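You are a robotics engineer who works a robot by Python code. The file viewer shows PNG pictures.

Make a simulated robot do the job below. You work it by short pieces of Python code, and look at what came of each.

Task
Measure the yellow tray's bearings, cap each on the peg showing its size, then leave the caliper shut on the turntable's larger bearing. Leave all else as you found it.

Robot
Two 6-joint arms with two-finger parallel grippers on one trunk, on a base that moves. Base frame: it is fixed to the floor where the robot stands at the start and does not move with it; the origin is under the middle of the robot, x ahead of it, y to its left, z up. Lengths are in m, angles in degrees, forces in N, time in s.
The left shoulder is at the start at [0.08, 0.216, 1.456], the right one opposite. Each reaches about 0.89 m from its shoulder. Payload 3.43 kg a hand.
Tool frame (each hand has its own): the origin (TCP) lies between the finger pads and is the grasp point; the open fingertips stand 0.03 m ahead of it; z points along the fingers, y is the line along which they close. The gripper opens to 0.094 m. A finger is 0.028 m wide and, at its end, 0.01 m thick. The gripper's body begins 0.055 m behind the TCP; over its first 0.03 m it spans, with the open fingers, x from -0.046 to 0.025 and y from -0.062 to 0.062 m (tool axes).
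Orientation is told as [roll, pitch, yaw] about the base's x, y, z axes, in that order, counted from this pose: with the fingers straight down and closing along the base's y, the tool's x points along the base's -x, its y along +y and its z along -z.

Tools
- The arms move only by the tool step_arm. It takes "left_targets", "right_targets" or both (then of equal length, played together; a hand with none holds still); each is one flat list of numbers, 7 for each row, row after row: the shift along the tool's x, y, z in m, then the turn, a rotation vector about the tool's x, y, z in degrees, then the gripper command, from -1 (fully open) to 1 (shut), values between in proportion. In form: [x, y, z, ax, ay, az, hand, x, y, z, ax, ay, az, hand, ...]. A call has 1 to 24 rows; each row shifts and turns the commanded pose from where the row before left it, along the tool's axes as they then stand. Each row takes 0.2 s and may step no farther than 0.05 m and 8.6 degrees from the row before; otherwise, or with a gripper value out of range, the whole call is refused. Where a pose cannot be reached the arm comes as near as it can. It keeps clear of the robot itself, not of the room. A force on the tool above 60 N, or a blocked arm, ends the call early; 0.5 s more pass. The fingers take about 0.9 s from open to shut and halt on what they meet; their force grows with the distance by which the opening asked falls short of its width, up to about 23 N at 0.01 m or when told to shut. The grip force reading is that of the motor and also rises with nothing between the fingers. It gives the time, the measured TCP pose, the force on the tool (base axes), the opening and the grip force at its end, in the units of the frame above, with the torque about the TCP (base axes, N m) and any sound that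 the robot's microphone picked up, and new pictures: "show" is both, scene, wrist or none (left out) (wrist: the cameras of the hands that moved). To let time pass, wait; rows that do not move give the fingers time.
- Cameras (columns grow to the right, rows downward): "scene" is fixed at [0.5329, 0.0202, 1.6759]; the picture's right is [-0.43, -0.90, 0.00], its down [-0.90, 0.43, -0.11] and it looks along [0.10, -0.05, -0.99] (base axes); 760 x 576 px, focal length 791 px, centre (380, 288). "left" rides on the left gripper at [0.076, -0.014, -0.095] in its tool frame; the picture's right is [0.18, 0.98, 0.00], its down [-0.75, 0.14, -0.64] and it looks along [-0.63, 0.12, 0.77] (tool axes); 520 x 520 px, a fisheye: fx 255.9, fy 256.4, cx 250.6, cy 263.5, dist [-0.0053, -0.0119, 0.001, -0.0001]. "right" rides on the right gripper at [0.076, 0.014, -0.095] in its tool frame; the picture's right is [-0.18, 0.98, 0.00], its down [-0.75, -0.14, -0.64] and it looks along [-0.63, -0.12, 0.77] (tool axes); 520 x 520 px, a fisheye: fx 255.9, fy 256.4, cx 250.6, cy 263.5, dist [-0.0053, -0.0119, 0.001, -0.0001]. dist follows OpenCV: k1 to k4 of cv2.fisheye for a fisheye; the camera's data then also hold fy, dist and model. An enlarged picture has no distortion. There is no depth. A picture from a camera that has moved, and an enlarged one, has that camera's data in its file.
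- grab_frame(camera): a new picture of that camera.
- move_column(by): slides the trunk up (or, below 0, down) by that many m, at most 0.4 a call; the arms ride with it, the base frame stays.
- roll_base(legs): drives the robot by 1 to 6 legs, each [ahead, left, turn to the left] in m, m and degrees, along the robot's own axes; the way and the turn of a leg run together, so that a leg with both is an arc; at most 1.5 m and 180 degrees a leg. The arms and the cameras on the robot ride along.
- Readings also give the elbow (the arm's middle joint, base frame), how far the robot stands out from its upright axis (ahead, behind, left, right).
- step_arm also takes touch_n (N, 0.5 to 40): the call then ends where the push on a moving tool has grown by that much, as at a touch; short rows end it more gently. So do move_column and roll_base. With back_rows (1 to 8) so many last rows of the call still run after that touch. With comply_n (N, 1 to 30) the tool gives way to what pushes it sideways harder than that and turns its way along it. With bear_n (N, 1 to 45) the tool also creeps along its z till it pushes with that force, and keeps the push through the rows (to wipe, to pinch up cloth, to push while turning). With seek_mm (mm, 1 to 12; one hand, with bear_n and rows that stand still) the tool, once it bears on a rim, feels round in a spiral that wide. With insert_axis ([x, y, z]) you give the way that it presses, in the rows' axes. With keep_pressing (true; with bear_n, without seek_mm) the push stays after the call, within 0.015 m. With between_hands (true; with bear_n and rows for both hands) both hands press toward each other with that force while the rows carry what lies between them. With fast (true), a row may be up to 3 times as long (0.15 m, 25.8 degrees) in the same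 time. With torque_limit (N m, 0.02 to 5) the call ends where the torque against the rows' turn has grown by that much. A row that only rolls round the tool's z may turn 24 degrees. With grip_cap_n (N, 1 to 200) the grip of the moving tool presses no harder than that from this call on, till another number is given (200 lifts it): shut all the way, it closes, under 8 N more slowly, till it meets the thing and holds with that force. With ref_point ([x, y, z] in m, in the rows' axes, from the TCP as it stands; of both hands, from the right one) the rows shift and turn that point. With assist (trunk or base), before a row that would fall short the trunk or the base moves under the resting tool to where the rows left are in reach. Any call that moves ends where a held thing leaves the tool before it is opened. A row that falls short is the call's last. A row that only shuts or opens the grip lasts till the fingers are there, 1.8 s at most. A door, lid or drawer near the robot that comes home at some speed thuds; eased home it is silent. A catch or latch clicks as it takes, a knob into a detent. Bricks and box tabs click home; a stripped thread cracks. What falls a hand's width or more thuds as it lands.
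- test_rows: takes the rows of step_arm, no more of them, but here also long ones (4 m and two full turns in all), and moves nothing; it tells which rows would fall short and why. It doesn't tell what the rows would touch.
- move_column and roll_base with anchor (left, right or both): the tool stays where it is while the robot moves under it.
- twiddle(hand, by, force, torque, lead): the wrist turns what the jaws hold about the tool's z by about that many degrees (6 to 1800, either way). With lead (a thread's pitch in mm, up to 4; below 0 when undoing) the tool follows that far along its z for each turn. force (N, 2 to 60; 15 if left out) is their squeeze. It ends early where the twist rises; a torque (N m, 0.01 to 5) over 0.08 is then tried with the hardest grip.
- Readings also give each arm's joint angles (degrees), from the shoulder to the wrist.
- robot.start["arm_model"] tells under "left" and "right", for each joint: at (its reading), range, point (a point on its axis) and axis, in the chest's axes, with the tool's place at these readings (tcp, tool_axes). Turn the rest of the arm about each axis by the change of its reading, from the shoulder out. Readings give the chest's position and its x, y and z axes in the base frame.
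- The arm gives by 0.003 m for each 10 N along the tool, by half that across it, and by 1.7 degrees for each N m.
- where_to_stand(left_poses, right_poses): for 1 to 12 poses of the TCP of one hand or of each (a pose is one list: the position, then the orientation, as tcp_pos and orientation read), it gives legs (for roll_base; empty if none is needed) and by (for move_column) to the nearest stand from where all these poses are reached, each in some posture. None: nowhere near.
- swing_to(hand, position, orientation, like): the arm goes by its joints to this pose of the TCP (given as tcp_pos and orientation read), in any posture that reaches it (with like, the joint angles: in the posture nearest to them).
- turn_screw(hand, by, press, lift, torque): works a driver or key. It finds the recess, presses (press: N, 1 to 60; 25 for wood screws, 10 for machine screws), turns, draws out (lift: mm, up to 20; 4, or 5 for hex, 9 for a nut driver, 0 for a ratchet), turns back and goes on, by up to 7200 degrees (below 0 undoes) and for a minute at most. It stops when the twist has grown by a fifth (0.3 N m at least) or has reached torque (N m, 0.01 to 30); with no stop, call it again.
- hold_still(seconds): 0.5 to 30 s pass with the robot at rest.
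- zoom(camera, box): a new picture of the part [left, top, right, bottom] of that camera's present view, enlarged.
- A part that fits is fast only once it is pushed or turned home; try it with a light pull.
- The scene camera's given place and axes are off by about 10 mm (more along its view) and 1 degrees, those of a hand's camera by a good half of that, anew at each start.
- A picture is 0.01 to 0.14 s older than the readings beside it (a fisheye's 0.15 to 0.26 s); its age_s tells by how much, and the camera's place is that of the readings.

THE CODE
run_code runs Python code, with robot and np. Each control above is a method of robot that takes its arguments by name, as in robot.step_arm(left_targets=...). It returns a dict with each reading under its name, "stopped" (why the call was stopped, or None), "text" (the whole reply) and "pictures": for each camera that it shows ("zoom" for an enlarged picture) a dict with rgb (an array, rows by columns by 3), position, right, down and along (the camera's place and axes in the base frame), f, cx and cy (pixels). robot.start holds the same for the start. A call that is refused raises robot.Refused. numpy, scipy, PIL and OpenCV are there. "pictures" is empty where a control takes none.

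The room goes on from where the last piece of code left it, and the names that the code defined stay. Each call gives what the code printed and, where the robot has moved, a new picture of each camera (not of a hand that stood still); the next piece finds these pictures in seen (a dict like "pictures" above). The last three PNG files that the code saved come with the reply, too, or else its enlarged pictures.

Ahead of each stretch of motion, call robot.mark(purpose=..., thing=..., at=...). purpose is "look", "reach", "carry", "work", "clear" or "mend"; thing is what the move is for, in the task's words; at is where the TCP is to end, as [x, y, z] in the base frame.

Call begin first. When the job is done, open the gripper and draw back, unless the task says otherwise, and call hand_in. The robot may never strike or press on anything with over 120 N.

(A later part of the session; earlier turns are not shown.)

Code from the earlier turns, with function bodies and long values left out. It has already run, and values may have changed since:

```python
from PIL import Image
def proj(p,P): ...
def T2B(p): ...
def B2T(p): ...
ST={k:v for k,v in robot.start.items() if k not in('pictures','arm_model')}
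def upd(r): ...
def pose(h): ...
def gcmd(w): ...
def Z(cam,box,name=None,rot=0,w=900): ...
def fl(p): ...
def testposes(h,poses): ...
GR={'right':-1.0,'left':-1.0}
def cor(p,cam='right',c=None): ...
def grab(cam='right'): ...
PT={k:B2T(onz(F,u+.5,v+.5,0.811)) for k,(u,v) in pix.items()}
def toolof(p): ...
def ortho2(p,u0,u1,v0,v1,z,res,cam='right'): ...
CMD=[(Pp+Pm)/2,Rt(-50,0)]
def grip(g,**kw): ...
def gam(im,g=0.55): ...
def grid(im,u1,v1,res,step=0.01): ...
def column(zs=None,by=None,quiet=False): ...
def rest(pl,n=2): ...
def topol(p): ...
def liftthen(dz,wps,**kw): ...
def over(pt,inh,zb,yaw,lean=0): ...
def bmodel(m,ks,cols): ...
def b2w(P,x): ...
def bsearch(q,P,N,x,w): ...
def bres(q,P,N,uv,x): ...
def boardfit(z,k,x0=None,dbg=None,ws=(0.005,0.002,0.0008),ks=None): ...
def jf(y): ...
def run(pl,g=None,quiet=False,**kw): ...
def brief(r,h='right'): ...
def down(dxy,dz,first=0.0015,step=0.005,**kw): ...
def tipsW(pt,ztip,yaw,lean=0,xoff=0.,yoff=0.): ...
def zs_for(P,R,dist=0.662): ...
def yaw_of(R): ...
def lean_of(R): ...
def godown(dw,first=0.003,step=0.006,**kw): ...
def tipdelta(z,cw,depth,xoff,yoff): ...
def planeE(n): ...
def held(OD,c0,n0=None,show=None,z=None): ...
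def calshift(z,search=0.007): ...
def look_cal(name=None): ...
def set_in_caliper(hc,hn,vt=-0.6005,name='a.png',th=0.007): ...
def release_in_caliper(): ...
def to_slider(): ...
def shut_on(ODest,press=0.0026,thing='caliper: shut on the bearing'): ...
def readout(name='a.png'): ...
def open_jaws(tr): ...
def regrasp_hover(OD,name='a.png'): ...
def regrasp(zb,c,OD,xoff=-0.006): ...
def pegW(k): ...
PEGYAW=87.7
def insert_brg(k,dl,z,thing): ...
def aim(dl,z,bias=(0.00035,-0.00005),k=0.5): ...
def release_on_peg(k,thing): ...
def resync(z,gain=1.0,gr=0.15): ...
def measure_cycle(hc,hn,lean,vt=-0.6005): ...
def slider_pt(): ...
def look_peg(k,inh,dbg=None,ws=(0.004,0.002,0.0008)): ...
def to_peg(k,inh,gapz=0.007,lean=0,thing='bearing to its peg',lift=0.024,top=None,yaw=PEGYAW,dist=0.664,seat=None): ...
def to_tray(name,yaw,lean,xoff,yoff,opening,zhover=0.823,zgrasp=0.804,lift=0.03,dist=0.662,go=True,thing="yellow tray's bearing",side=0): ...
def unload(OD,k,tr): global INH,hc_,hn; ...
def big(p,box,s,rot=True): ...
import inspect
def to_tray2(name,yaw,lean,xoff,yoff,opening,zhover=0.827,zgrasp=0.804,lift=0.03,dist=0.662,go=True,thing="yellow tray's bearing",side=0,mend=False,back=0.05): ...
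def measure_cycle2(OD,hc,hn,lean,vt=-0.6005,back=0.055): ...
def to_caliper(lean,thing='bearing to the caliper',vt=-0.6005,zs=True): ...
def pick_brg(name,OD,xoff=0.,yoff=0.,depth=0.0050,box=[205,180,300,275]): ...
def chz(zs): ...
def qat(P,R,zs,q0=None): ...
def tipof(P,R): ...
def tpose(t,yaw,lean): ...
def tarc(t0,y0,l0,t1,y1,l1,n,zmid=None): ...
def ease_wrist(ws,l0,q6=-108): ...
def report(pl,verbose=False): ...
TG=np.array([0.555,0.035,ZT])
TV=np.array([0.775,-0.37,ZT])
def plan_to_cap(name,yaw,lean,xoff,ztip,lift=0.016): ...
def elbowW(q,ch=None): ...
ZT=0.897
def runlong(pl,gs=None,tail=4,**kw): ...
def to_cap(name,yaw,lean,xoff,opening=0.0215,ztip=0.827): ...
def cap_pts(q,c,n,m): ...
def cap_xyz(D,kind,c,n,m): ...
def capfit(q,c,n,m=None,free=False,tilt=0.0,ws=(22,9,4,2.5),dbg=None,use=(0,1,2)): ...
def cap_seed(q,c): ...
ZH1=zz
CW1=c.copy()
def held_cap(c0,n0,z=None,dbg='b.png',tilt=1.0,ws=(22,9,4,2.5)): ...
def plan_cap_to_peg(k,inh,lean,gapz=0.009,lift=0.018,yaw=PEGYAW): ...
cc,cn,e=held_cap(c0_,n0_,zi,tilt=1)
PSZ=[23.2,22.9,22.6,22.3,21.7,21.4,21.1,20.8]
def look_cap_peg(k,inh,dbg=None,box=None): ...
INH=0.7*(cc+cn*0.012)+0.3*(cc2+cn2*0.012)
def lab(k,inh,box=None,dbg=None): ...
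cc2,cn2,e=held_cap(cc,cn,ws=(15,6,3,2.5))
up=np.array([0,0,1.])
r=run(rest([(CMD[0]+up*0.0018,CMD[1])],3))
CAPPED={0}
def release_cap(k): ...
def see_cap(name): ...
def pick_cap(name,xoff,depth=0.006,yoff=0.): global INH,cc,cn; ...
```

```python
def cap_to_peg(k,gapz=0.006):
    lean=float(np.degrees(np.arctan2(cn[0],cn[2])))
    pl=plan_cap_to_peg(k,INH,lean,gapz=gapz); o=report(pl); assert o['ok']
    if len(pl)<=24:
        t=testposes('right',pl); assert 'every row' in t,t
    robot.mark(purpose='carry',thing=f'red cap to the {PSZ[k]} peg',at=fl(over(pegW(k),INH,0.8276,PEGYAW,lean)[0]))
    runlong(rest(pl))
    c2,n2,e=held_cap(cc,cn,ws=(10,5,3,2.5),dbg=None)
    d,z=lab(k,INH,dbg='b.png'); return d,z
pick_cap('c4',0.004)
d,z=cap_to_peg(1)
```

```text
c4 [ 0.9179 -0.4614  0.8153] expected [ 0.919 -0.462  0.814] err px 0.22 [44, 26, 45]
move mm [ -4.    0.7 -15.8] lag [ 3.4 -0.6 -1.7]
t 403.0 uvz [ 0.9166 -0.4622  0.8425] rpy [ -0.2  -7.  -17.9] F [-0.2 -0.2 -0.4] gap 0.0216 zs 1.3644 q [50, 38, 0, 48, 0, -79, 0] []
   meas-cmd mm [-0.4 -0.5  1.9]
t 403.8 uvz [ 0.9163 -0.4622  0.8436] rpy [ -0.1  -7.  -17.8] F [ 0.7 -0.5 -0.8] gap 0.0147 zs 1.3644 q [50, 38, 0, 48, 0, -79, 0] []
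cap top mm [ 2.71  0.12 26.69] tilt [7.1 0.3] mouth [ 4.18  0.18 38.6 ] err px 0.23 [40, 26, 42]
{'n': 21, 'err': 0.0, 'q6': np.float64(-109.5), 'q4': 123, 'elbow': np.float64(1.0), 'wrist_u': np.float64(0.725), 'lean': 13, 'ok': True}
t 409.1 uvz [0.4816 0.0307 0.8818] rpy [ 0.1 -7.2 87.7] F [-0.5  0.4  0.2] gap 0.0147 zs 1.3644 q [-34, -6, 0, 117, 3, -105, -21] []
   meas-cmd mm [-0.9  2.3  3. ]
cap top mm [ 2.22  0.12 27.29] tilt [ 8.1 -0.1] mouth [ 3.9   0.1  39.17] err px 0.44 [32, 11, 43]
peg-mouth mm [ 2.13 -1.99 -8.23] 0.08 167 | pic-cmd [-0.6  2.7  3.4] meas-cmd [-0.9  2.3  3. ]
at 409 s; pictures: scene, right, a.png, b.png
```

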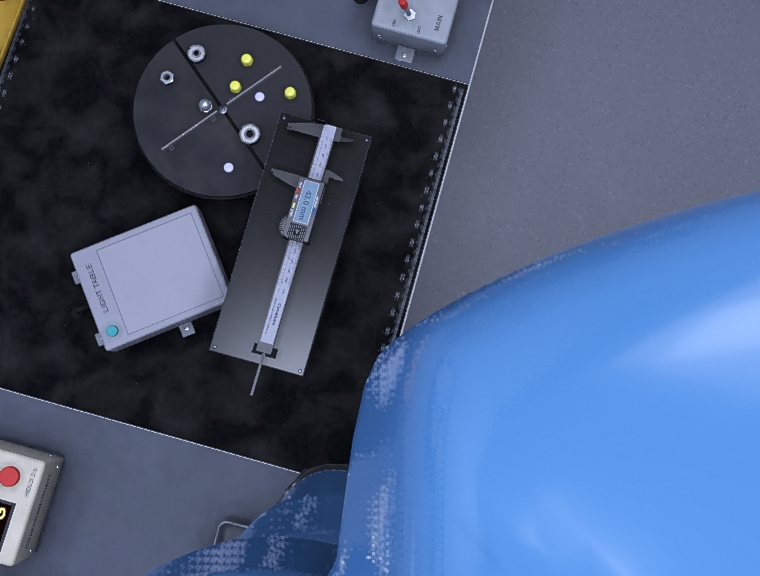

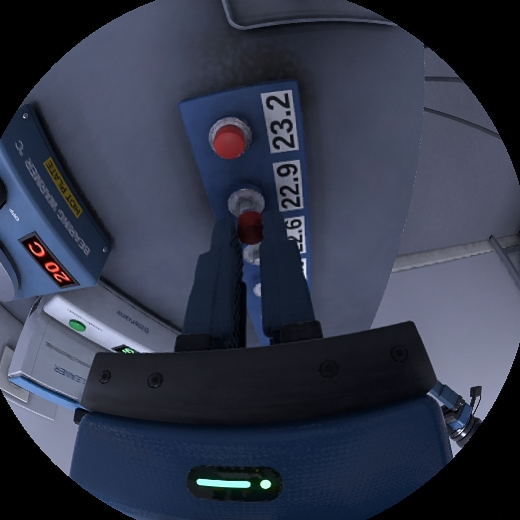

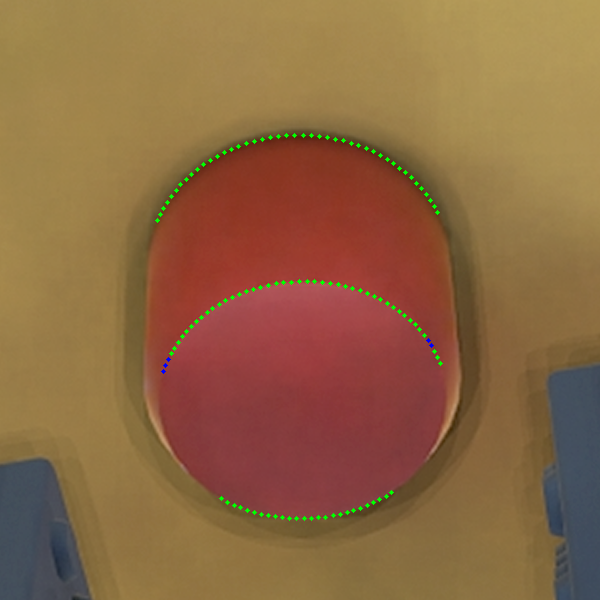

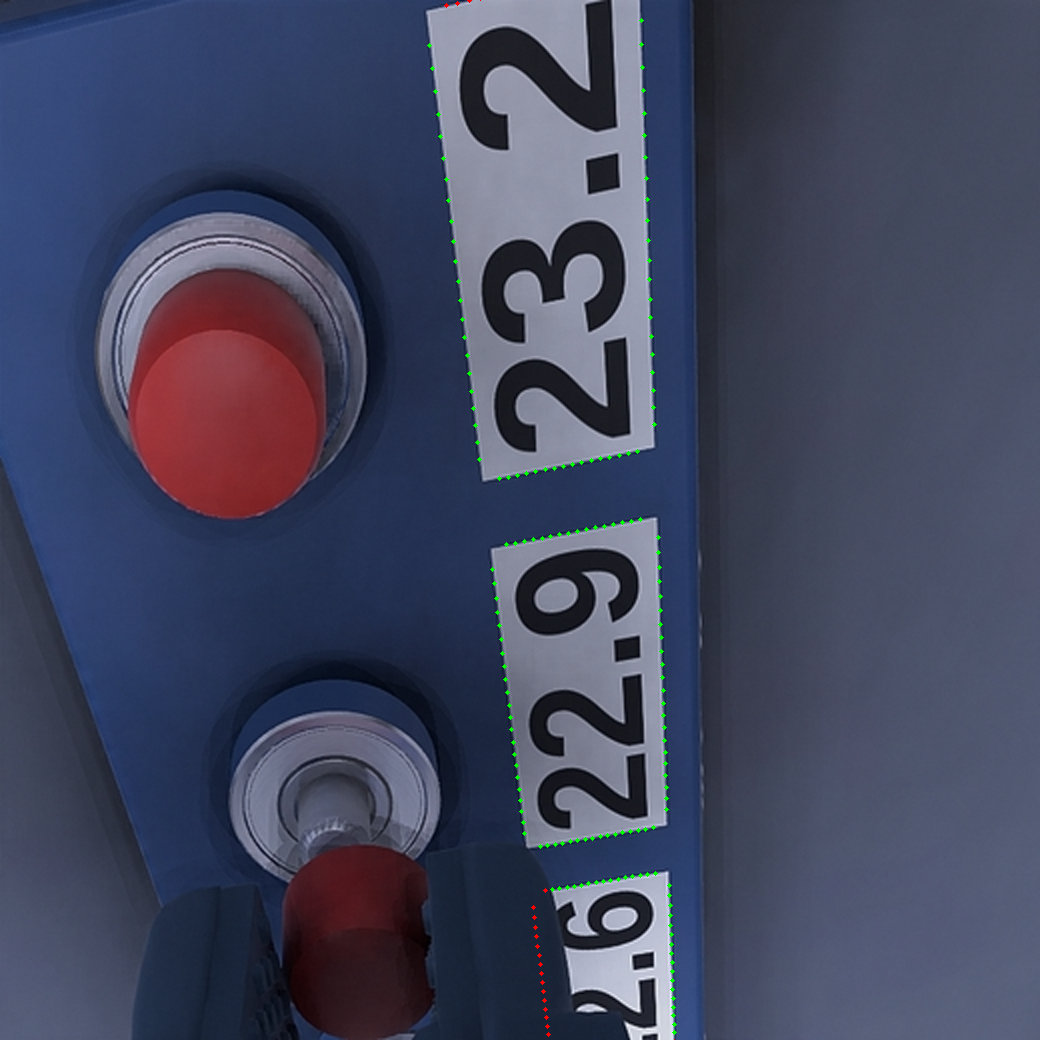

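```python
CB=np.array([0.0001,0.0003,0])
def press_cap(k,d,z,force=16):
    robot.mark(purpose='work',thing=f'red cap: press onto the {PSZ[k]} peg',at=fl(CMD[0]+T2B(d)-np.array([0,0,0.0065])))
    e=B2T(0.5*(toolof(z)[0]+pose('right')[0])-CMD[0])
    if np.hypot(*(d-CB)[:2])>0.0009:
        m=d-CB+0.4*e; m[2]=min(-0.001,d[2]+0.0030+0.4*e[2]); print('line up mm',(m*1000).round(1))
        P1=CMD[0]+T2B(m); r=run(rest([(CMD[0]+(P1-CMD[0])*[0.8,0.8,0.55],CMD[1]),(P1,CMD[1])],2),quiet=True)
        d,z=lab(k,INH)
    assert np.hypot(*(d-CB)[:2])<0.0018 and d[2]<0.0003
    m=(d-CB)*0.85; m[2]=d[2]-0.0064-0.008
    r=godown(T2B(m),first=min(0.0012,max(0.0003,-d[2]-0.001)),step=0.003,touch_n=force)
    snap='snap' in r['text'] or 'click' in r['text']
    d,z=lab(k,INH); print('snap',snap)
    return snap,d
def pull_cap(k):
    robot.mark(purpose='work',thing='red cap: light pull',at=fl(CMD[0]+np.array([0,0,0.002])))
    up=np.array([0,0,1.])
    r=run(rest([(CMD[0]+up*0.002,CMD[1]),(CMD[0]+up*0.0038,CMD[1])],2))
    d,z=lab(k,INH); Z('right',[207,185,294,272],'a.png',w=600)
    return B2T(r['right_wrist_force']),d
snap,d=press_cap(1,d,z)
c2,n2,e=held_cap(cc,cn,ws=(15,6,3,2.5))
if snap: F,d=pull_cap(1)
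```

```text
line up mm [ 1.7 -1.3 -3.9]
peg-mouth mm [ 1.38  0.7  -5.18] 0.08 176 | pic-cmd [-1.5  0.5  3.3] meas-cmd [-0.4  0.6  2.9]
t 412.3 uvz [0.4835 0.0289 0.8664] rpy [ 0.1 -7.  87.7] F [-1.6 -2.6  1.7] gap 0.0146 zs 1.3657 q [-33, -6, 0, 115, 3, -103, -22] ['heard: snap', "stopped in row 8 (right hand): the force on the tool changed by as much as was asked; the commanded pose now lies on the row's line, as far along as the tool got"]
   meas-cmd mm [-1.8  1.5  0. ]
peg-mouth mm [0.22 0.25 6.68] 0.08 175 | pic-cmd [-1.4  1.  -0.8] meas-cmd [-1.8  1.5  0. ]
snap True
cap top mm [ 2.47  0.2  26.61] tilt [ 9.  -2.1] mouth [ 4.33 -0.25 38.45] err px 0.25 [23, 26, 41]
t 413.1 uvz [0.4851 0.028  0.8682] rpy [ 0.  -6.9 87.7] F [ 0.3 -2.4 -4.1] gap 0.0146 zs 1.3646 q [-33, -6, 0, 115, 3, -103, -22] []
   meas-cmd mm [-0.2  0.6 -2. ]
peg-mouth mm [0.23 0.29 6.7 ] 0.09 175 | pic-cmd [-1.3  0.6 -2.7] meas-cmd [-0.2  0.6 -2. ]
at 413 s; pictures: scene, right, b.png, a.png
```

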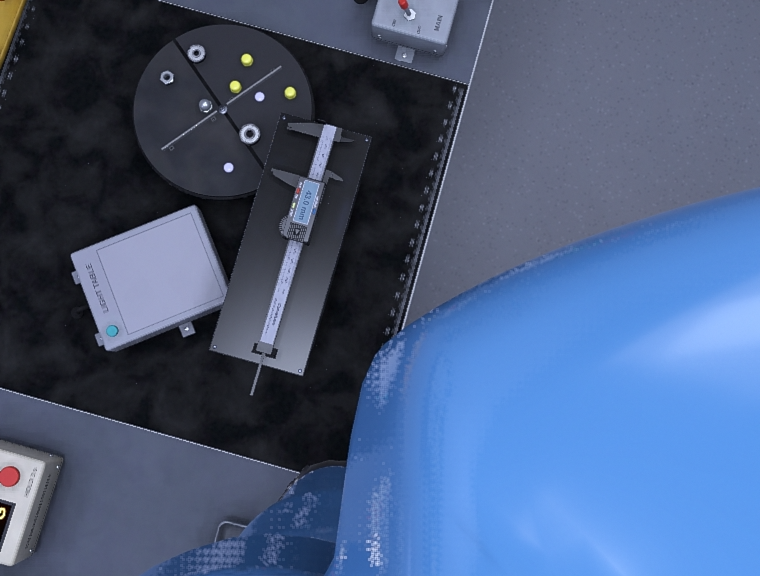

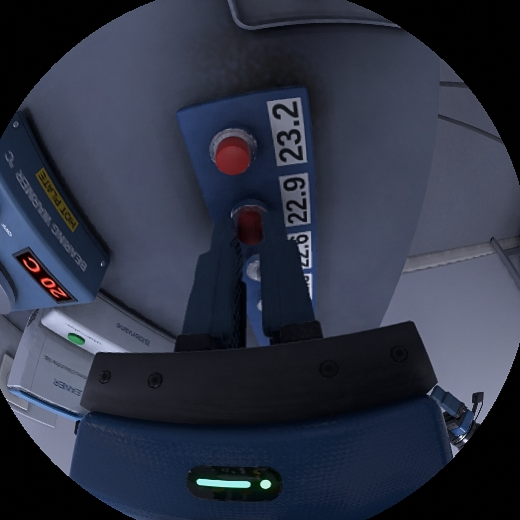

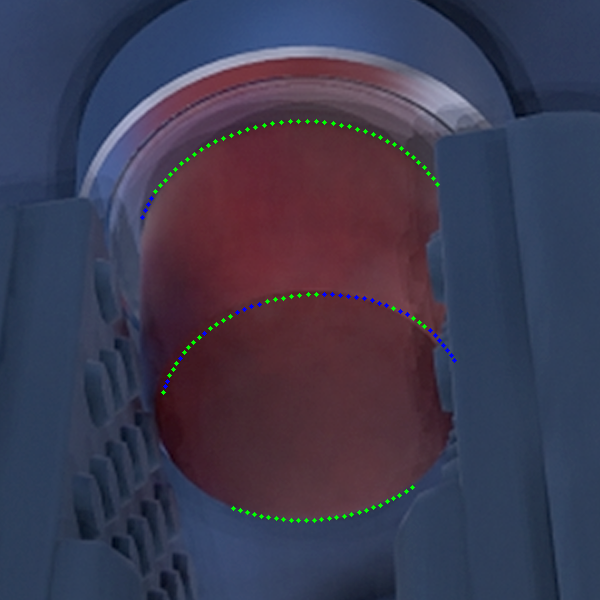

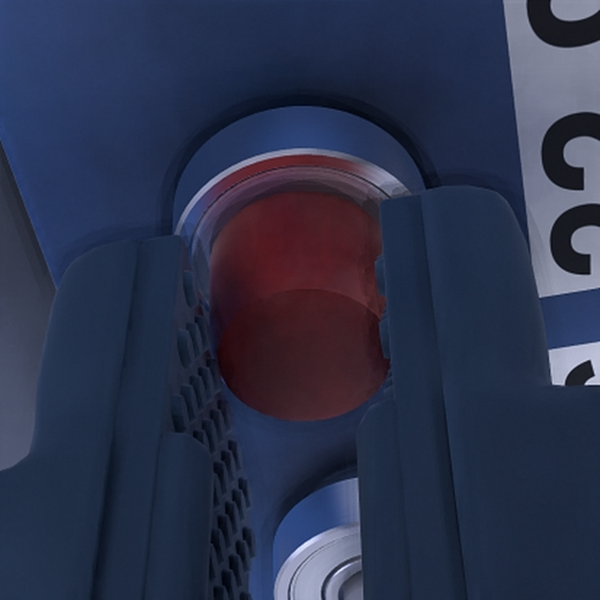

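```python
def to_cap(name,yaw,lean,xoff,opening=0.0218,ztip=0.827,zs=None):
    by=0 if zs is None else zs-ST['chest position'][2]
    pl=plan_to_cap(name,yaw,lean,xoff,ztip-by)
    if by<0:
        Pe,Re=pl[-1]; pl=plan_to_cap2(name,yaw,lean,xoff,ztip-by)
    o=report(pl); assert o['ok']
    P,R=over(PT[name],[xoff,0,0.03],0.807,yaw,lean); assert zs_for(P,R,0.668)>ST['chest position'][2]+by,zs_for(P,R,0.668)
    robot.mark(purpose='reach',thing='red cap',at=fl(P))
    r=runlong(pl,[GR['right']]*3+[gcmd(opening)]*(len(pl)-3))
    if by<0:
        z0=pose('right')[0][2]-CMD[0][2]; column(by=by); CMD[0][2]+=0.6*(pose('right')[0][2]-CMD[0][2]-z0)
    upd(robot.hold_still(seconds=0.5))
def plan_to_cap2(name,yaw,lean,xoff,ztip,lift=0.016):
    """ends high over the cap; the trunk does the way down"""
    t0=tipof(*CMD); y0=yaw_of(CMD[1]); l0=lean_of(CMD[1]); Pe,Re=over(PT[name],[xoff,0,0.03],ztip,yaw,lean); t1=tipof(Pe,Re)
    ta=t0+[0,0,lift]; ws=[]; ya,la=y0,l0
    if t0[1]>0.1:
        ya=min(y0,62); la=l0+(lean-l0)*0.25; ws+=[[ta+(TG-ta)*[0.5,0.5,0.7],0.5*(y0+ya),0.5*(l0+la)],[TG.copy(),ya,la]]; ta=TG
    else: ta=ta+[0,0,0.02]
    yv=yaw+(ya-yaw)*0.22; lv=lean+(la-lean)*0.22; tv=TV.copy(); tv[2]=max(ZT,ZT+0.4*(t1[2]-ZT))
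    ws+=tarc(ta,ya,la,tv,yv,lv,6,zmid=None if t0[1]>0.1 else ZT-0.008)+tarc(tv,yv,lv,t1,yaw,lean,3)
    return liftthen(lift,ease_wrist(ws,l0),blend=0.015,ws=8.3)
release_cap(1)
to_cap('c5',-5,14,0.005,zs=1.305,ztip=0.829)
z,c=see_cap('c5')
```

```text
t 414.8 uvz [0.4847 0.0277 0.8651] rpy [ 0.  -6.9 87.7] F [-0.1 -0.6 -0.3] gap 0.0224 zs 1.3646 q [-33, -6, 0, 115, 3, -103, -22] []
{'n': 20, 'err': 0.0, 'q6': np.float64(-106.9), 'q4': 122, 'elbow': np.float64(1.0), 'wrist_u': np.float64(0.721), 'lean': 14, 'ok': True}
t 419.2 uvz [ 0.948  -0.4961  0.9209] rpy [ -0.1 -14.1  -4.9] F [-0.4  0.2  0.5] gap 0.0224 zs 1.3658 q [53, 41, 0, 56, 4, -84, -16] []
   meas-cmd mm [ 0.4 -1.3  2. ]
t 420.5 uvz [ 0.9487 -0.4946  0.8618] rpy [ -0.  -14.2  -4.6] F [ 0.6 -0.2  0.1] gap 0.0224 zs 1.3055 q [53, 41, 0, 56, 4, -84, -16] []
   meas-cmd mm [1.1 0.2 3.2]
c5 [ 0.9476 -0.4943  0.8148] expected [ 0.95  -0.495  0.814] err px 0.01 [49, 26, 45]
at 421 s; pictures: scene, right, left, a.png
```

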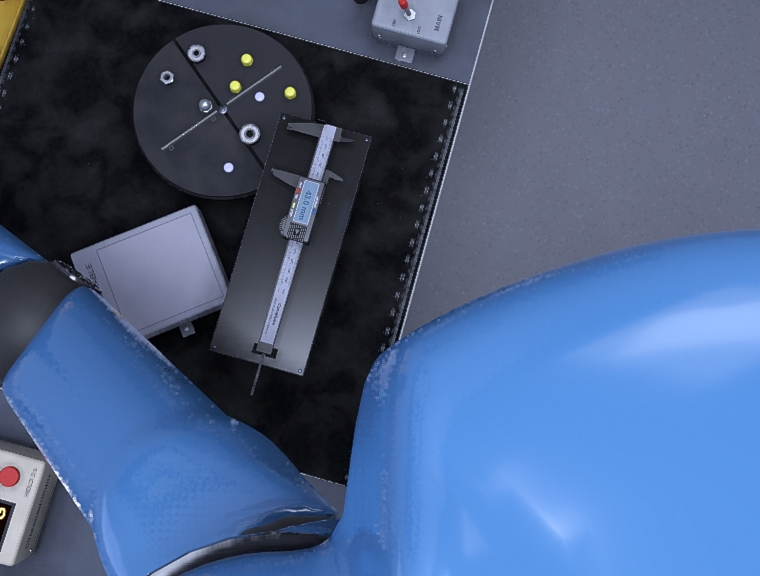

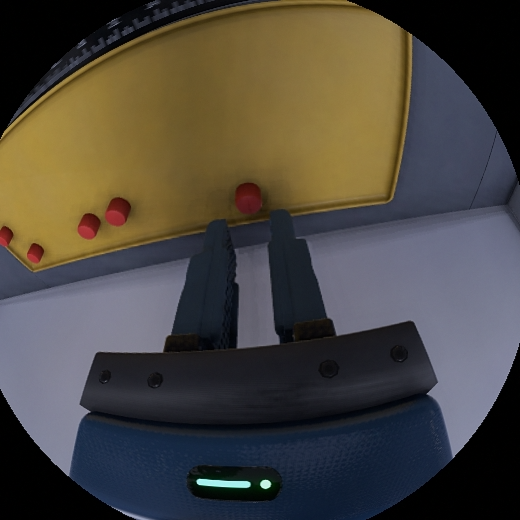

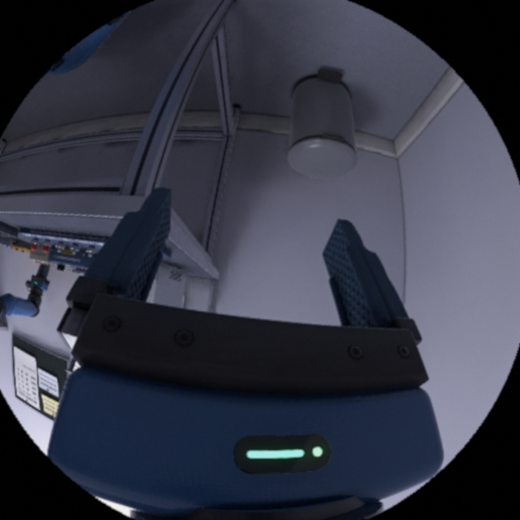

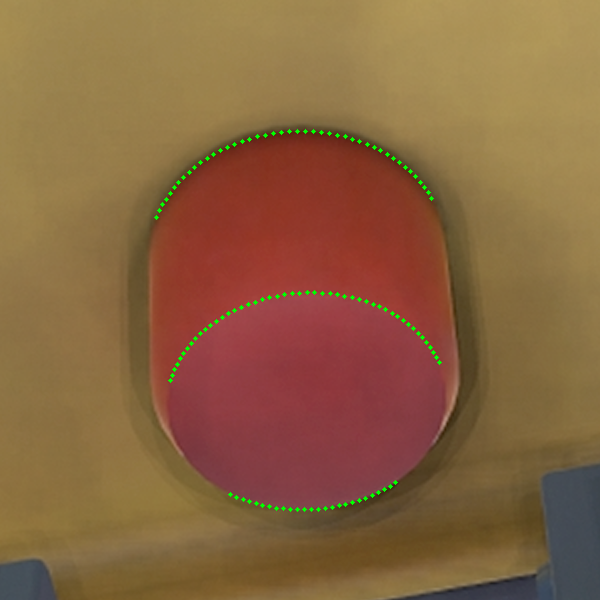

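```python
def pick_cap(name,xoff,depth=0.006,yoff=0.,k=0.5):
    global cc,cn,INH
    z,c=see_cap(name)
    e=0.5*(toolof(z)[0]+pose('right')[0])-CMD[0]
    resync(z,0.3); dw=tipdelta(z,c,depth,xoff,yoff)+k*np.clip(e,-0.003,0.003)*[0.6,0.6,1]; print('move mm',(B2T(dw)*1000).round(1),'lag',(B2T(e)*1000).round(1))
    r=godown(dw,touch_n=4); assert not r['stopped']
    r=grip(1); upd(robot.hold_still(seconds=0.5))
    zi=robot.zoom(camera='right',box=[207,185,294,272])['pictures']['zoom']
    P_,R_=toolof(zi); cc,cn,e=held_cap(R_.T@(c-P_),R_.T@np.array([0,0,-1.]),zi,ws=(30,14,6,3,2.5))
    assert e<0.5 and abs(cc[1])<0.0005
    INH=cc+cn*0.012; resync(zi,0.6)
pick_cap('c5',0.005,0.0058)
pl=plan_cap_to_peg(2,INH,14,gapz=0.006); report(pl,True); print(testposes('right',pl[:24]))
```

```text
c5 [ 0.9476 -0.4943  0.8147] expected [ 0.95  -0.495  0.814] err px 0.06 [49, 26, 45]
move mm [ -3.    0.8 -20.5] lag [1.  0.1 1.7]
t 422.2 uvz [ 0.9455 -0.4939  0.8423] rpy [ -0.  -14.2  -4.6] F [-0.6  0.4 -0.5] gap 0.0224 zs 1.3055 q [53, 41, 0, 54, 4, -80, -17] []
   meas-cmd mm [0.6 0.1 3. ]
t 423.2 uvz [ 0.9455 -0.4938  0.8418] rpy [ -0.  -14.2  -4.6] F [-0.6  0.  -0.5] gap 0.0147 zs 1.3055 q [53, 41, 0, 54, 4, -80, -17] []
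cap top mm [ 3.3  -0.05 26.11] tilt [15.5  0.4] mouth [ 6.43  0.03 37.69] err px 0.21 [27, 19, 43]
[ 0.952 -0.494  0.819] -5 14 [ 53  41   0  55   4 -82 -17] elbow [ 0.6  -0.37  1.05]
[ 0.952 -0.494  0.83 ] -5 14 [ 53  41   0  56   4 -84 -16] elbow [ 0.6  -0.37  1.05]
[ 0.941 -0.48   0.848] -3 15 [ 53  37   0  67   5 -89 -17] elbow [ 0.58 -0.36  1.04]
[ 0.912 -0.455  0.865] 0 17 [ 52  30   0  81   6 -95 -19] elbow [ 0.55 -0.35  1.01]
[ 0.877 -0.429  0.873] 4 19 [ 51  23   0  94   7 -99 -21] elbow [ 0.52 -0.33  0.99]
[ 0.84  -0.406  0.882] 7 20 [  51   17    0  104    9 -103  -23] elbow [ 0.48 -0.32  0.97]
[ 0.803 -0.385  0.891] 11 22 [  51   11    0  114   11 -106  -25] elbow [ 0.45 -0.31  0.96]
[ 0.776 -0.357  0.897] 15 23 [  49    6    0  121   13 -107  -27] elbow [ 0.42 -0.3   0.95]
[ 0.777 -0.312  0.897] 21 23 [  43    6    0  122   13 -107  -26] elbow [ 0.42 -0.29  0.95]
[ 0.773 -0.267  0.897] 26 23 [  37    5    0  123   12 -108  -26] elbow [ 0.42 -0.28  0.95]
[ 0.766 -0.223  0.897] 32 23 [  31    4    0  124   12 -108  -25] elbow [ 0.42 -0.28  0.95]
[ 0.753 -0.179  0.897] 38 23 [  25    3    0  125   12 -108  -25] elbow [ 0.41 -0.27  0.95]
[ 0.736 -0.137  0.897] 43 23 [  18    3    0  126   12 -108  -24] elbow [ 0.4  -0.26  0.95]
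[ 0.714 -0.098  0.897] 49 23 [  12    2    0  127   12 -108  -24] elbow [ 0.4  -0.26  0.94]
[ 0.687 -0.061  0.897] 55 23 [   6    1    0  128   11 -108  -23] elbow [ 0.39 -0.26  0.94]
[ 0.657 -0.027  0.897] 61 23 [  -1    0    0  128   11 -108  -23] elbow [ 0.39 -0.25  0.94]
[0.623 0.003 0.897] 67 23 [  -8    0    0  129   11 -108  -22] elbow [ 0.38 -0.25  0.94]
[0.586 0.027 0.888] 73 22 [ -15   -1    0  129   10 -108  -22] elbow [ 0.37 -0.26  0.94]
[0.549 0.048 0.876] 79 20 [ -22   -2    0  127    9 -108  -21] elbow [ 0.37 -0.25  0.94]
[0.507 0.064 0.874] 85 16 [ -30    0    0  126    7 -112  -20] elbow [ 0.37 -0.24  0.94]
[0.49  0.07  0.873] 88 14 [ -33    1    0  125    6 -113  -20] elbow [ 0.37 -0.24  0.94]
[0.485 0.077 0.857] 88 14 [ -34    0    0  123    5 -110  -19] elbow [ 0.37 -0.24  0.94]
[0.484 0.078 0.849] 88 14 [ -35    0    0  122    5 -108  -19] elbow [ 0.37 -0.24  0.94]
{'n': 23, 'err': 0.0, 'q6': np.float64(-113.1), 'q4': 129, 'elbow': np.float64(0.942), 'wrist_u': np.float64(0.691), 'lean': 23, 'ok': True}
every row is in reach
at 424 s; pictures: scene, right, a.png, b.png
```

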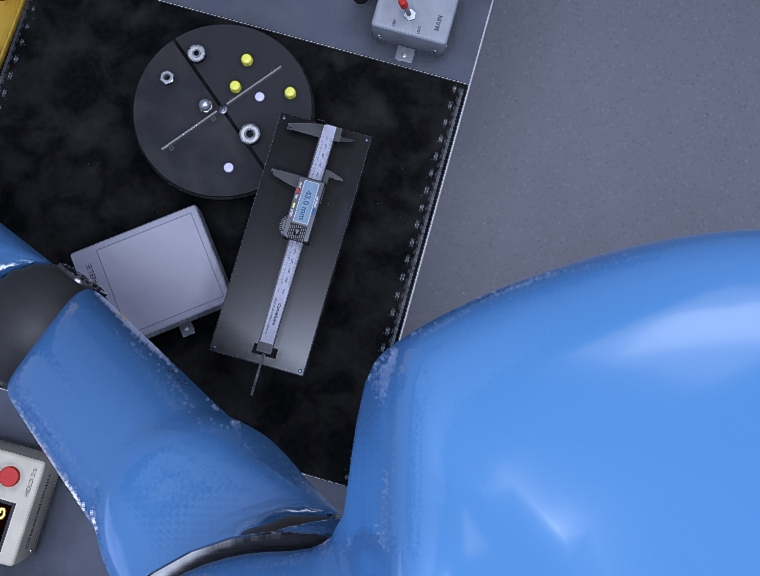

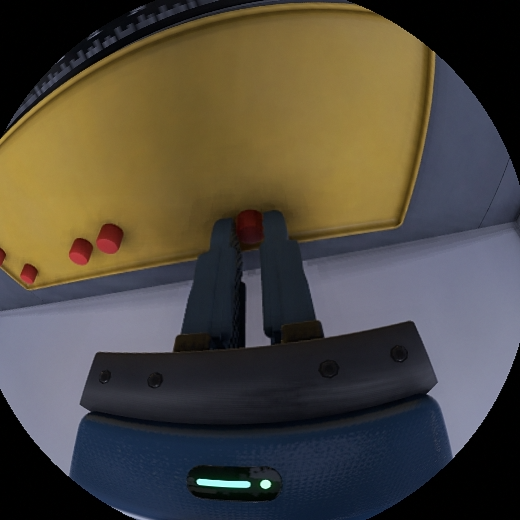

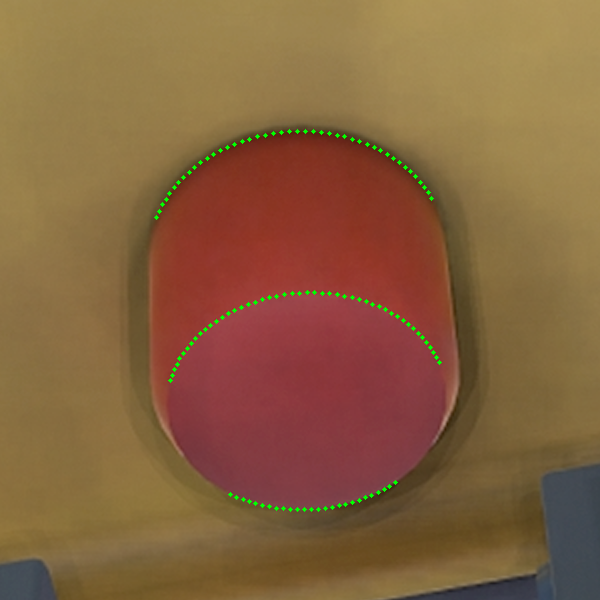

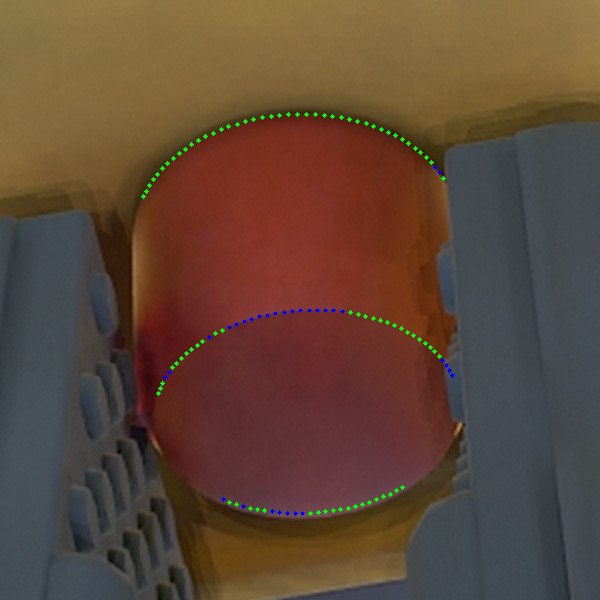

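```python
src=inspect.getsource(capfit)
src=src.replace("sc=np.where((kind==0)[:,None],-g[...,1],g[...,0]);","mg=np.hypot(g[...,0],g[...,1]); sc=np.where((kind==0)[:,None],-g[...,1],np.where((kind==1)[:,None],mg,g[...,0]));")
src=src.replace("ok=(inn[:,0]<-0.45)&","ok=(inn[:,0]<np.where(kind==1,-0.1,-0.45))&")
exec(src)
CAPFIT_SRC=src
zi=robot.zoom(camera='right',box=[207,185,294,272])['pictures']['zoom']
n0=toolof(zi)[1].T@np.array([0,0,-1.]); print(np.degrees(n0[:2]/n0[2]),np.degrees(np.arctan2(n0[0],n0[2])))
for tl in (0,0.3,3): c2,n2,e=held_cap(cc,n0,zi,tilt=tl,ws=(8,4,2.5))
```

```text
[14.4437  0.0448] 14.148905445654515
cap top mm [ 4.29  0.14 24.33] tilt [14.4  0. ] mouth [ 7.22  0.15 35.97] err px 0.23 [25, 26, 44]
cap top mm [ 4.29  0.14 24.33] tilt [14.4  0.1] mouth [ 7.23  0.17 35.96] err px 0.01 [24, 26, 44]
cap top mm [ 4.29  0.14 24.32] tilt [14.5  0.2] mouth [ 7.23  0.17 35.95] err px 0.1 [24, 26, 44]
at 424 s; pictures: b.png
```

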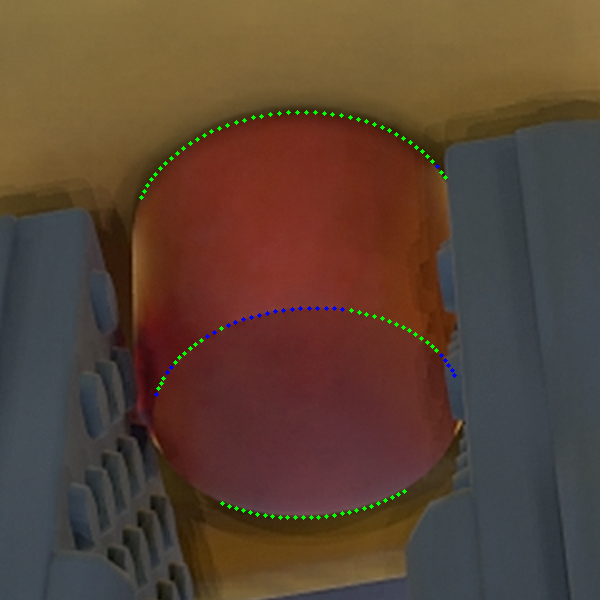

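```python
cc,cn=c2,n2; INH=cc+cn*0.012
exec(inspect.getsource(plan_cap_to_peg).replace("tn=t1+[0.006,-0.008,0.024]","tn=t1+[0.005,-0.007,0.019]"))
def cap_to_peg(k,gapz=0.006):
    lean=float(np.degrees(np.arctan2(cn[0],cn[2])))
    pl=plan_cap_to_peg(k,INH,lean,gapz=gapz); o=report(pl); assert o['ok']
    t=testposes('right',pl if len(pl)<=24 else pl[len(pl)-24:]); assert 'every row' in t,t
    robot.mark(purpose='carry',thing=f'red cap to the {PSZ[k]} peg',at=fl(over(pegW(k),INH,0.8276,PEGYAW,lean)[0]))
    runlong(rest(pl))
    c2,n2,e=held_cap(cc,cn,ws=(10,5,3,2.5),dbg='a.png',tilt=0.3)
    d,z=lab(k,INH,dbg='b.png'); return d,z
d,z=cap_to_peg(2)
```

```text
{'n': 23, 'err': 0.0, 'q6': np.float64(-111.6), 'q4': 129, 'elbow': np.float64(0.943), 'wrist_u': np.float64(0.691), 'lean': 23, 'ok': True}
t 429.4 uvz [0.4844 0.0708 0.8782] rpy [ -0.1 -14.1  87.8] F [ 0.1 -0.7  0.7] gap 0.0147 zs 1.3055 q [-35, 0, 0, 122, 5, -108, -19] []
   meas-cmd mm [ 0.1 -1.3  1.6]
cap top mm [ 3.4  -0.03 25.78] tilt [14.9  0.2] mouth [ 6.41 -0.   37.39] err px 0.26 [30, 26, 40]
peg-mouth mm [ 1.45  1.93 -7.27] 0.09 171 | pic-cmd [-0.  -2.2  2.2] meas-cmd [ 0.1 -1.3  1.6]
at 429 s; pictures: scene, right, a.png, b.png
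```

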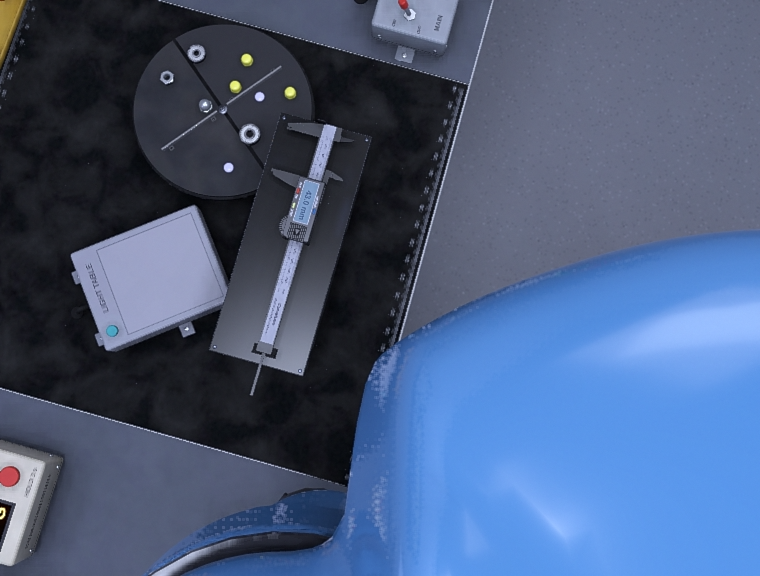

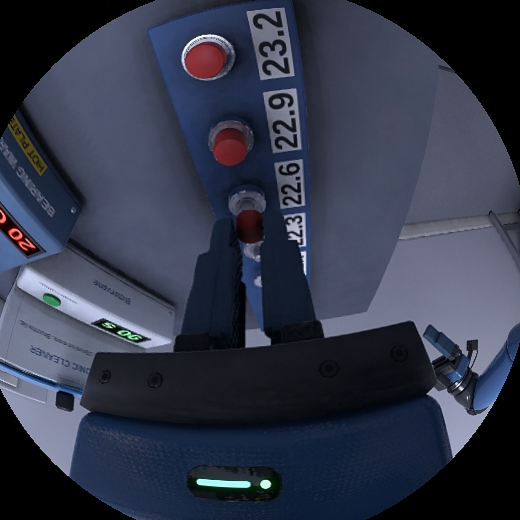

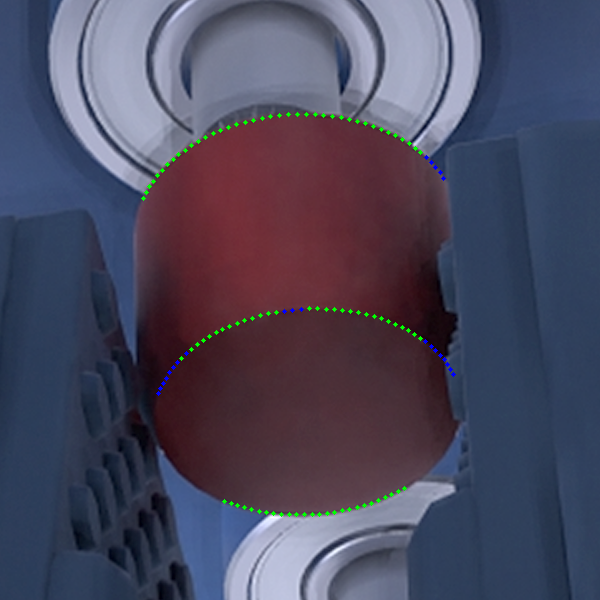

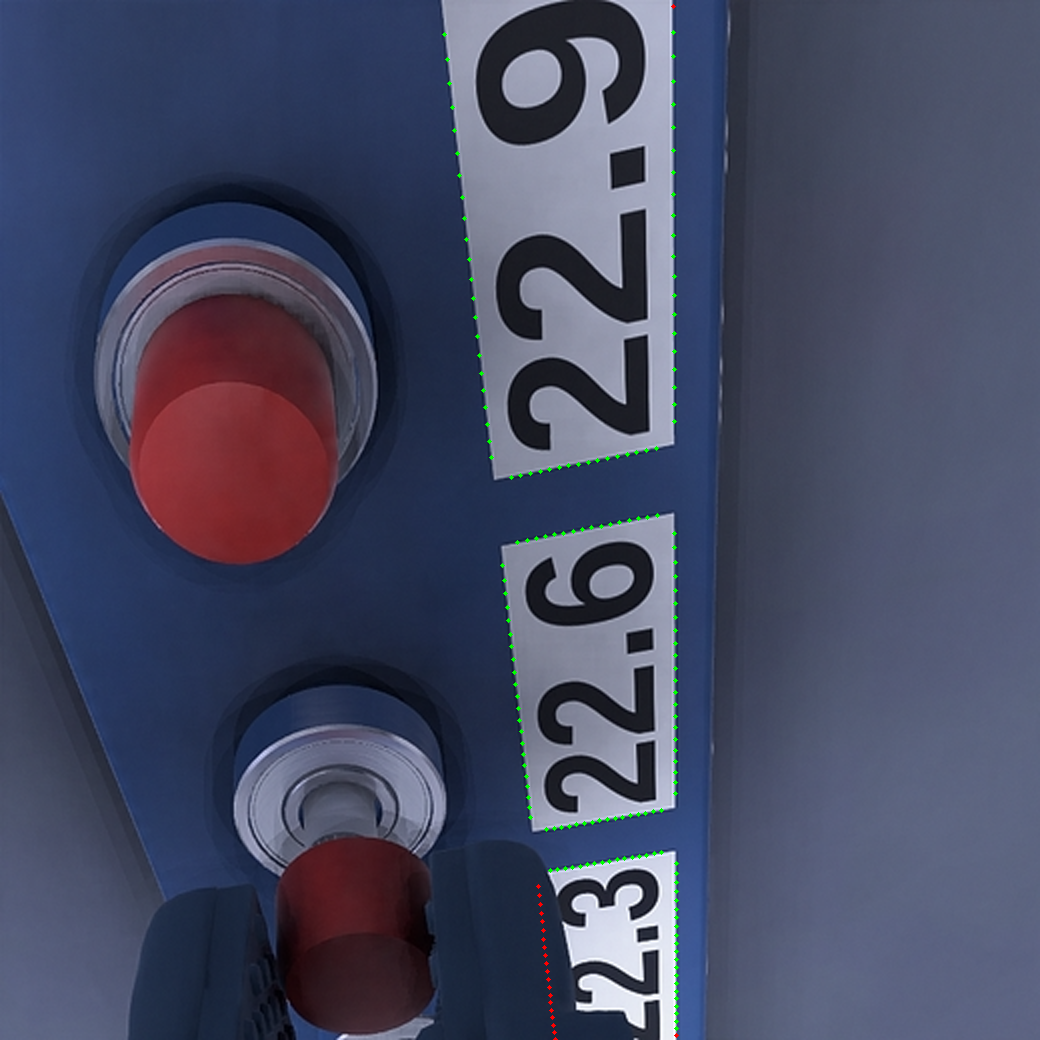

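```python
src=CAPFIT_SRC.replace("        obs=uv[i,k]\n","""        obs=uv[i,k]
        if w<5:
            s2=np.arange(-3.5,3.51,0.25); u2=obs[:,None]+N[:,None]*s2[None,:,None]; T2=np.stack([-N[:,1],N[:,0]],1); lin=(q['rgb'].astype(np.float32)/255)**GM
            J=np.mean([cv2.remap(lin,(u2[...,0]+t*T2[:,None,0]-.5).astype(np.float32),(u2[...,1]+t*T2[:,None,1]-.5).astype(np.float32),cv2.INTER_LINEAR) for t in (-1.5,-0.5,0.5,1.5)],0)
            dv=J[:,-5:].mean(1)-J[:,:5].mean(1); pj=np.einsum('ijk,ik->ij',J,dv); gg=np.maximum(np.gradient(ndi.gaussian_filter1d(pj,1.5,axis=1),axis=1),0)**3
            obs=obs+N*((gg*s2).sum(1)/np.maximum(gg.sum(1),1e-30))[:,None]
""")
GM=1.0
exec(src); CAPFIT_SRC2=src
zpeg=robot.zoom(camera='right',box=[207,185,294,272])['pictures']['zoom']
for GM in (1.0,2.2):
    print('GM',GM)
    q=cor(ZH1); c,nn,mm,e,cnt=capfit(q,CW1,[0,0,-1],free=True,ws=(6,3,2.5)); print(B2T(c),mm,e,cnt)
    held_cap(cc,cn,zi,tilt=0.3,ws=(6,3,2.5),dbg=None); held_cap(cc,cn,zpeg,tilt=0.3,ws=(6,3,2.5),dbg=None)
```

```text
GM 1.0
[ 0.857  -0.5173  0.8146] {'R': 0.00799, 'rt': np.float64(0.007287896154555153), 'h': np.float64(0.012356104116422992)} 0.11481123682319966 [47, 26, 45]
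cap top mm [ 3.91  0.05 24.97] tilt [14.7  0.3] mouth [ 6.9   0.11 36.59] err px 0.15 [26, 26, 44]
cap top mm [ 3.81  0.04 25.11] tilt [14.7  0.2] mouth [ 6.8   0.08 36.73] err px 0.1 [28, 26, 40]
GM 2.2
[ 0.8601 -0.5183  0.8097] {'R': 0.00799, 'rt': np.float64(0.007563102023797439), 'h': np.float64(0.013427301642715717)} 0.11402781704697051 [47, 26, 45]
cap top mm [ 3.53 -0.03 25.58] tilt [14.4  0.3] mouth [ 6.46  0.03 37.22] err px 0.11 [27, 26, 43]
cap top mm [ 3.93  0.05 24.9 ] tilt [14.7  0.2] mouth [ 6.91  0.09 36.53] err px 0.13 [28, 26, 40]
at 429 s; pictures: 679_zoom.png
```

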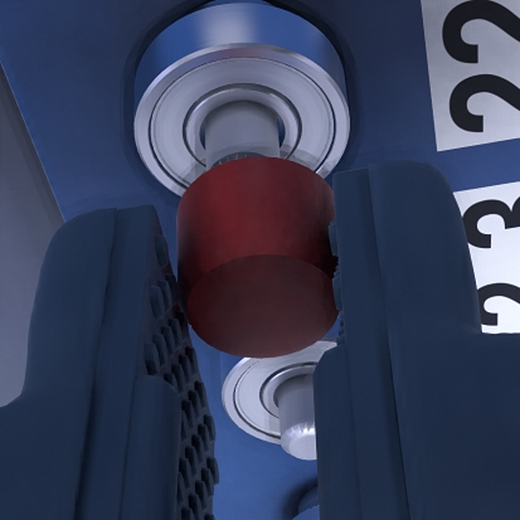

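```python
GM=1.0; CAPM=dict(R=0.008,rt=0.0072,h=0.012)
a=held_cap(cc,cn,zi,tilt=0.3,ws=(6,3,2.5),dbg=None); b=held_cap(cc,cn,zpeg,tilt=0.3,ws=(6,3,2.5),dbg=None)
cc=0.5*(a[0]+b[0]); cn=0.5*(a[1]+b[1]); INH=cc+cn*0.012
CB=np.array([0.0001,0.0,0])
d,z=lab(2,INH)
exec(inspect.getsource(press_cap).replace(">0.0009",">0.0014"))
snap,d=press_cap(2,d,z)
if snap: F,d=pull_cap(2)
```

```text
cap top mm [ 3.44 -0.04 25.7 ] tilt [14.2  0.3] mouth [ 6.33  0.01 37.34] err px 0.12 [27, 26, 43]
cap top mm [ 3.35 -0.05 25.81] tilt [14.3  0.2] mouth [ 6.26 -0.02 37.45] err px 0.09 [29, 26, 40]
peg-mouth mm [ 1.21  0.68 -6.1 ] 0.09 171 | pic-cmd [-0.  -2.2  2.2] meas-cmd [ 0.1 -1.3  1.6]
t 431.8 uvz [0.485  0.0719 0.8646] rpy [ -0.3 -14.3  87.9] F [-0.  -0.3 -0.4] gap 0.0147 zs 1.3054 q [-34, -1, 0, 120, 5, -105, -20] ['heard: snap', "stopped in row 8 (right hand): the force on the tool changed by as much as was asked; the commanded pose now lies on the row's line, as far along as the tool got"]
   meas-cmd mm [-0.2 -0.8  0. ]
peg-mouth mm [-0.14 -0.46  7.33] 0.08 169 | pic-cmd [ 0.7 -1.5 -1.1] meas-cmd [-0.2 -0.8  0. ]
snap True
t 432.6 uvz [0.4844 0.0721 0.8654] rpy [  0.2 -14.2  87.7] F [ 0.  -0.9 -7. ] gap 0.0147 zs 1.3054 q [-34, -1, 0, 120, 6, -106, -19] []
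   meas-cmd mm [-0.8 -0.6 -3. ]
peg-mouth mm [-0.13 -0.45  7.36] 0.09 169 | pic-cmd [-0.4 -0.7 -4.8] meas-cmd [-0.8 -0.6 -3. ]
at 433 s; pictures: scene, right, a.png
```

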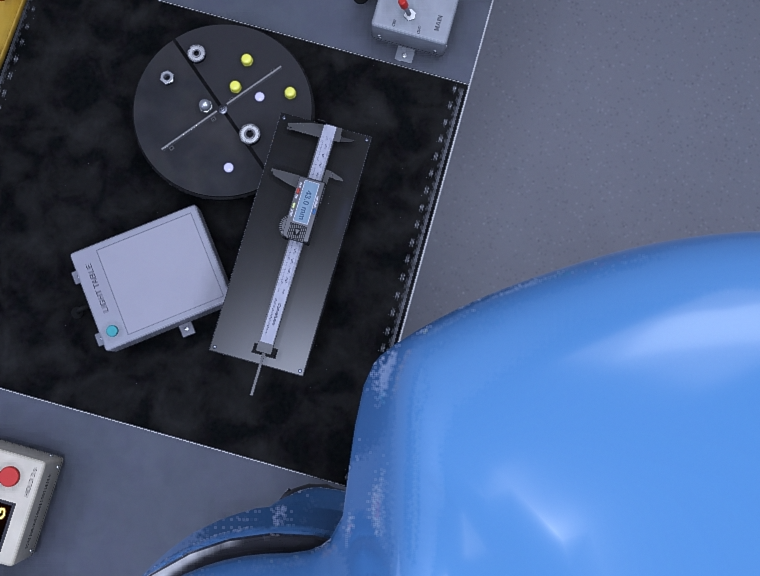

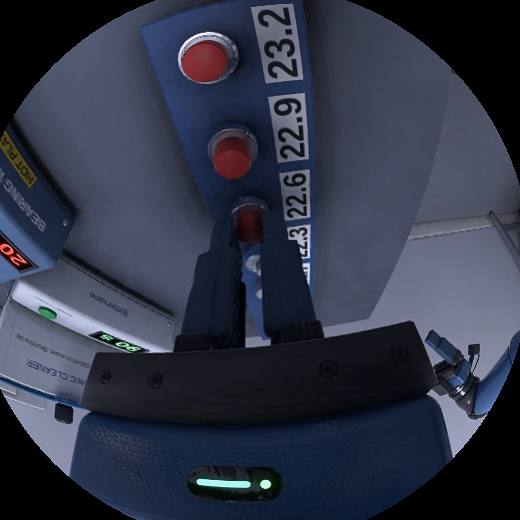

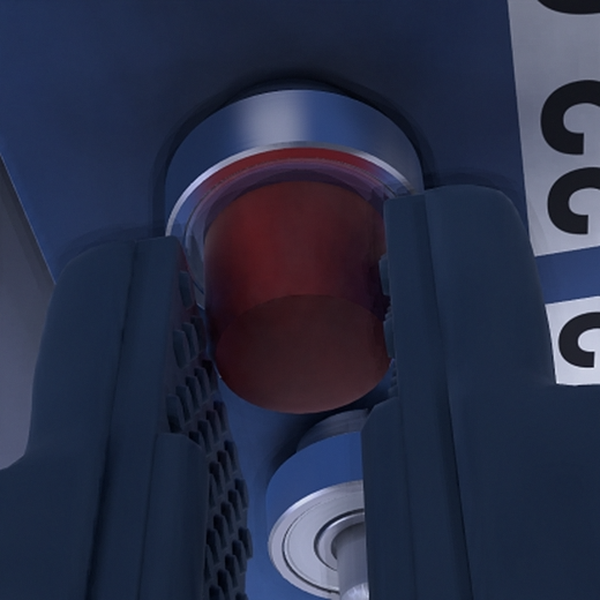

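```python
CB=np.array([0.0,-0.0004,0])
exec(inspect.getsource(pull_cap).replace("up*0.002,","up*0.0017,").replace("up*0.0038","up*0.0032"))
release_cap(2)
PT['c8']=PT['c8']+np.array([-0.001,0.0007,0])
to_cap('c8',-46,18.5,0.007,ztip=0.828)
z,c=see_cap('c8')
p=grab(); Image.fromarray(grid(gam(ortho2(p,0.86,1.02,-0.74,-0.54,0.814,0.00025)),1.02,-0.54,0.00025,0.02)).save('b.png')
```

```text
t 434.2 uvz [0.4844 0.0712 0.8646] rpy [  0.2 -14.3  87.8] F [ 0.4 -0.7  0.4] gap 0.0223 zs 1.3055 q [-34, -1, 0, 120, 6, -105, -19] []
{'n': 25, 'err': 0.0, 'q6': np.float64(-108.8), 'q4': 128, 'elbow': np.float64(0.943), 'wrist_u': np.float64(0.698), 'lean': 21, 'ok': True}
t 440.0 uvz [ 0.9318 -0.6072  0.8618] rpy [  0.  -18.4 -46. ] F [0.5 0.4 1. ] gap 0.0223 zs 1.3055 q [60, 45, 0, 47, -6, -75, 18] []
   meas-cmd mm [2.8 1.  3.1]
c8 [ 0.93   -0.6102  0.8144] expected [ 0.931  -0.6103  0.814 ] err px 0.26 [49, 26, 45]
at 440 s; pictures: scene, right, a.png, b.png
```

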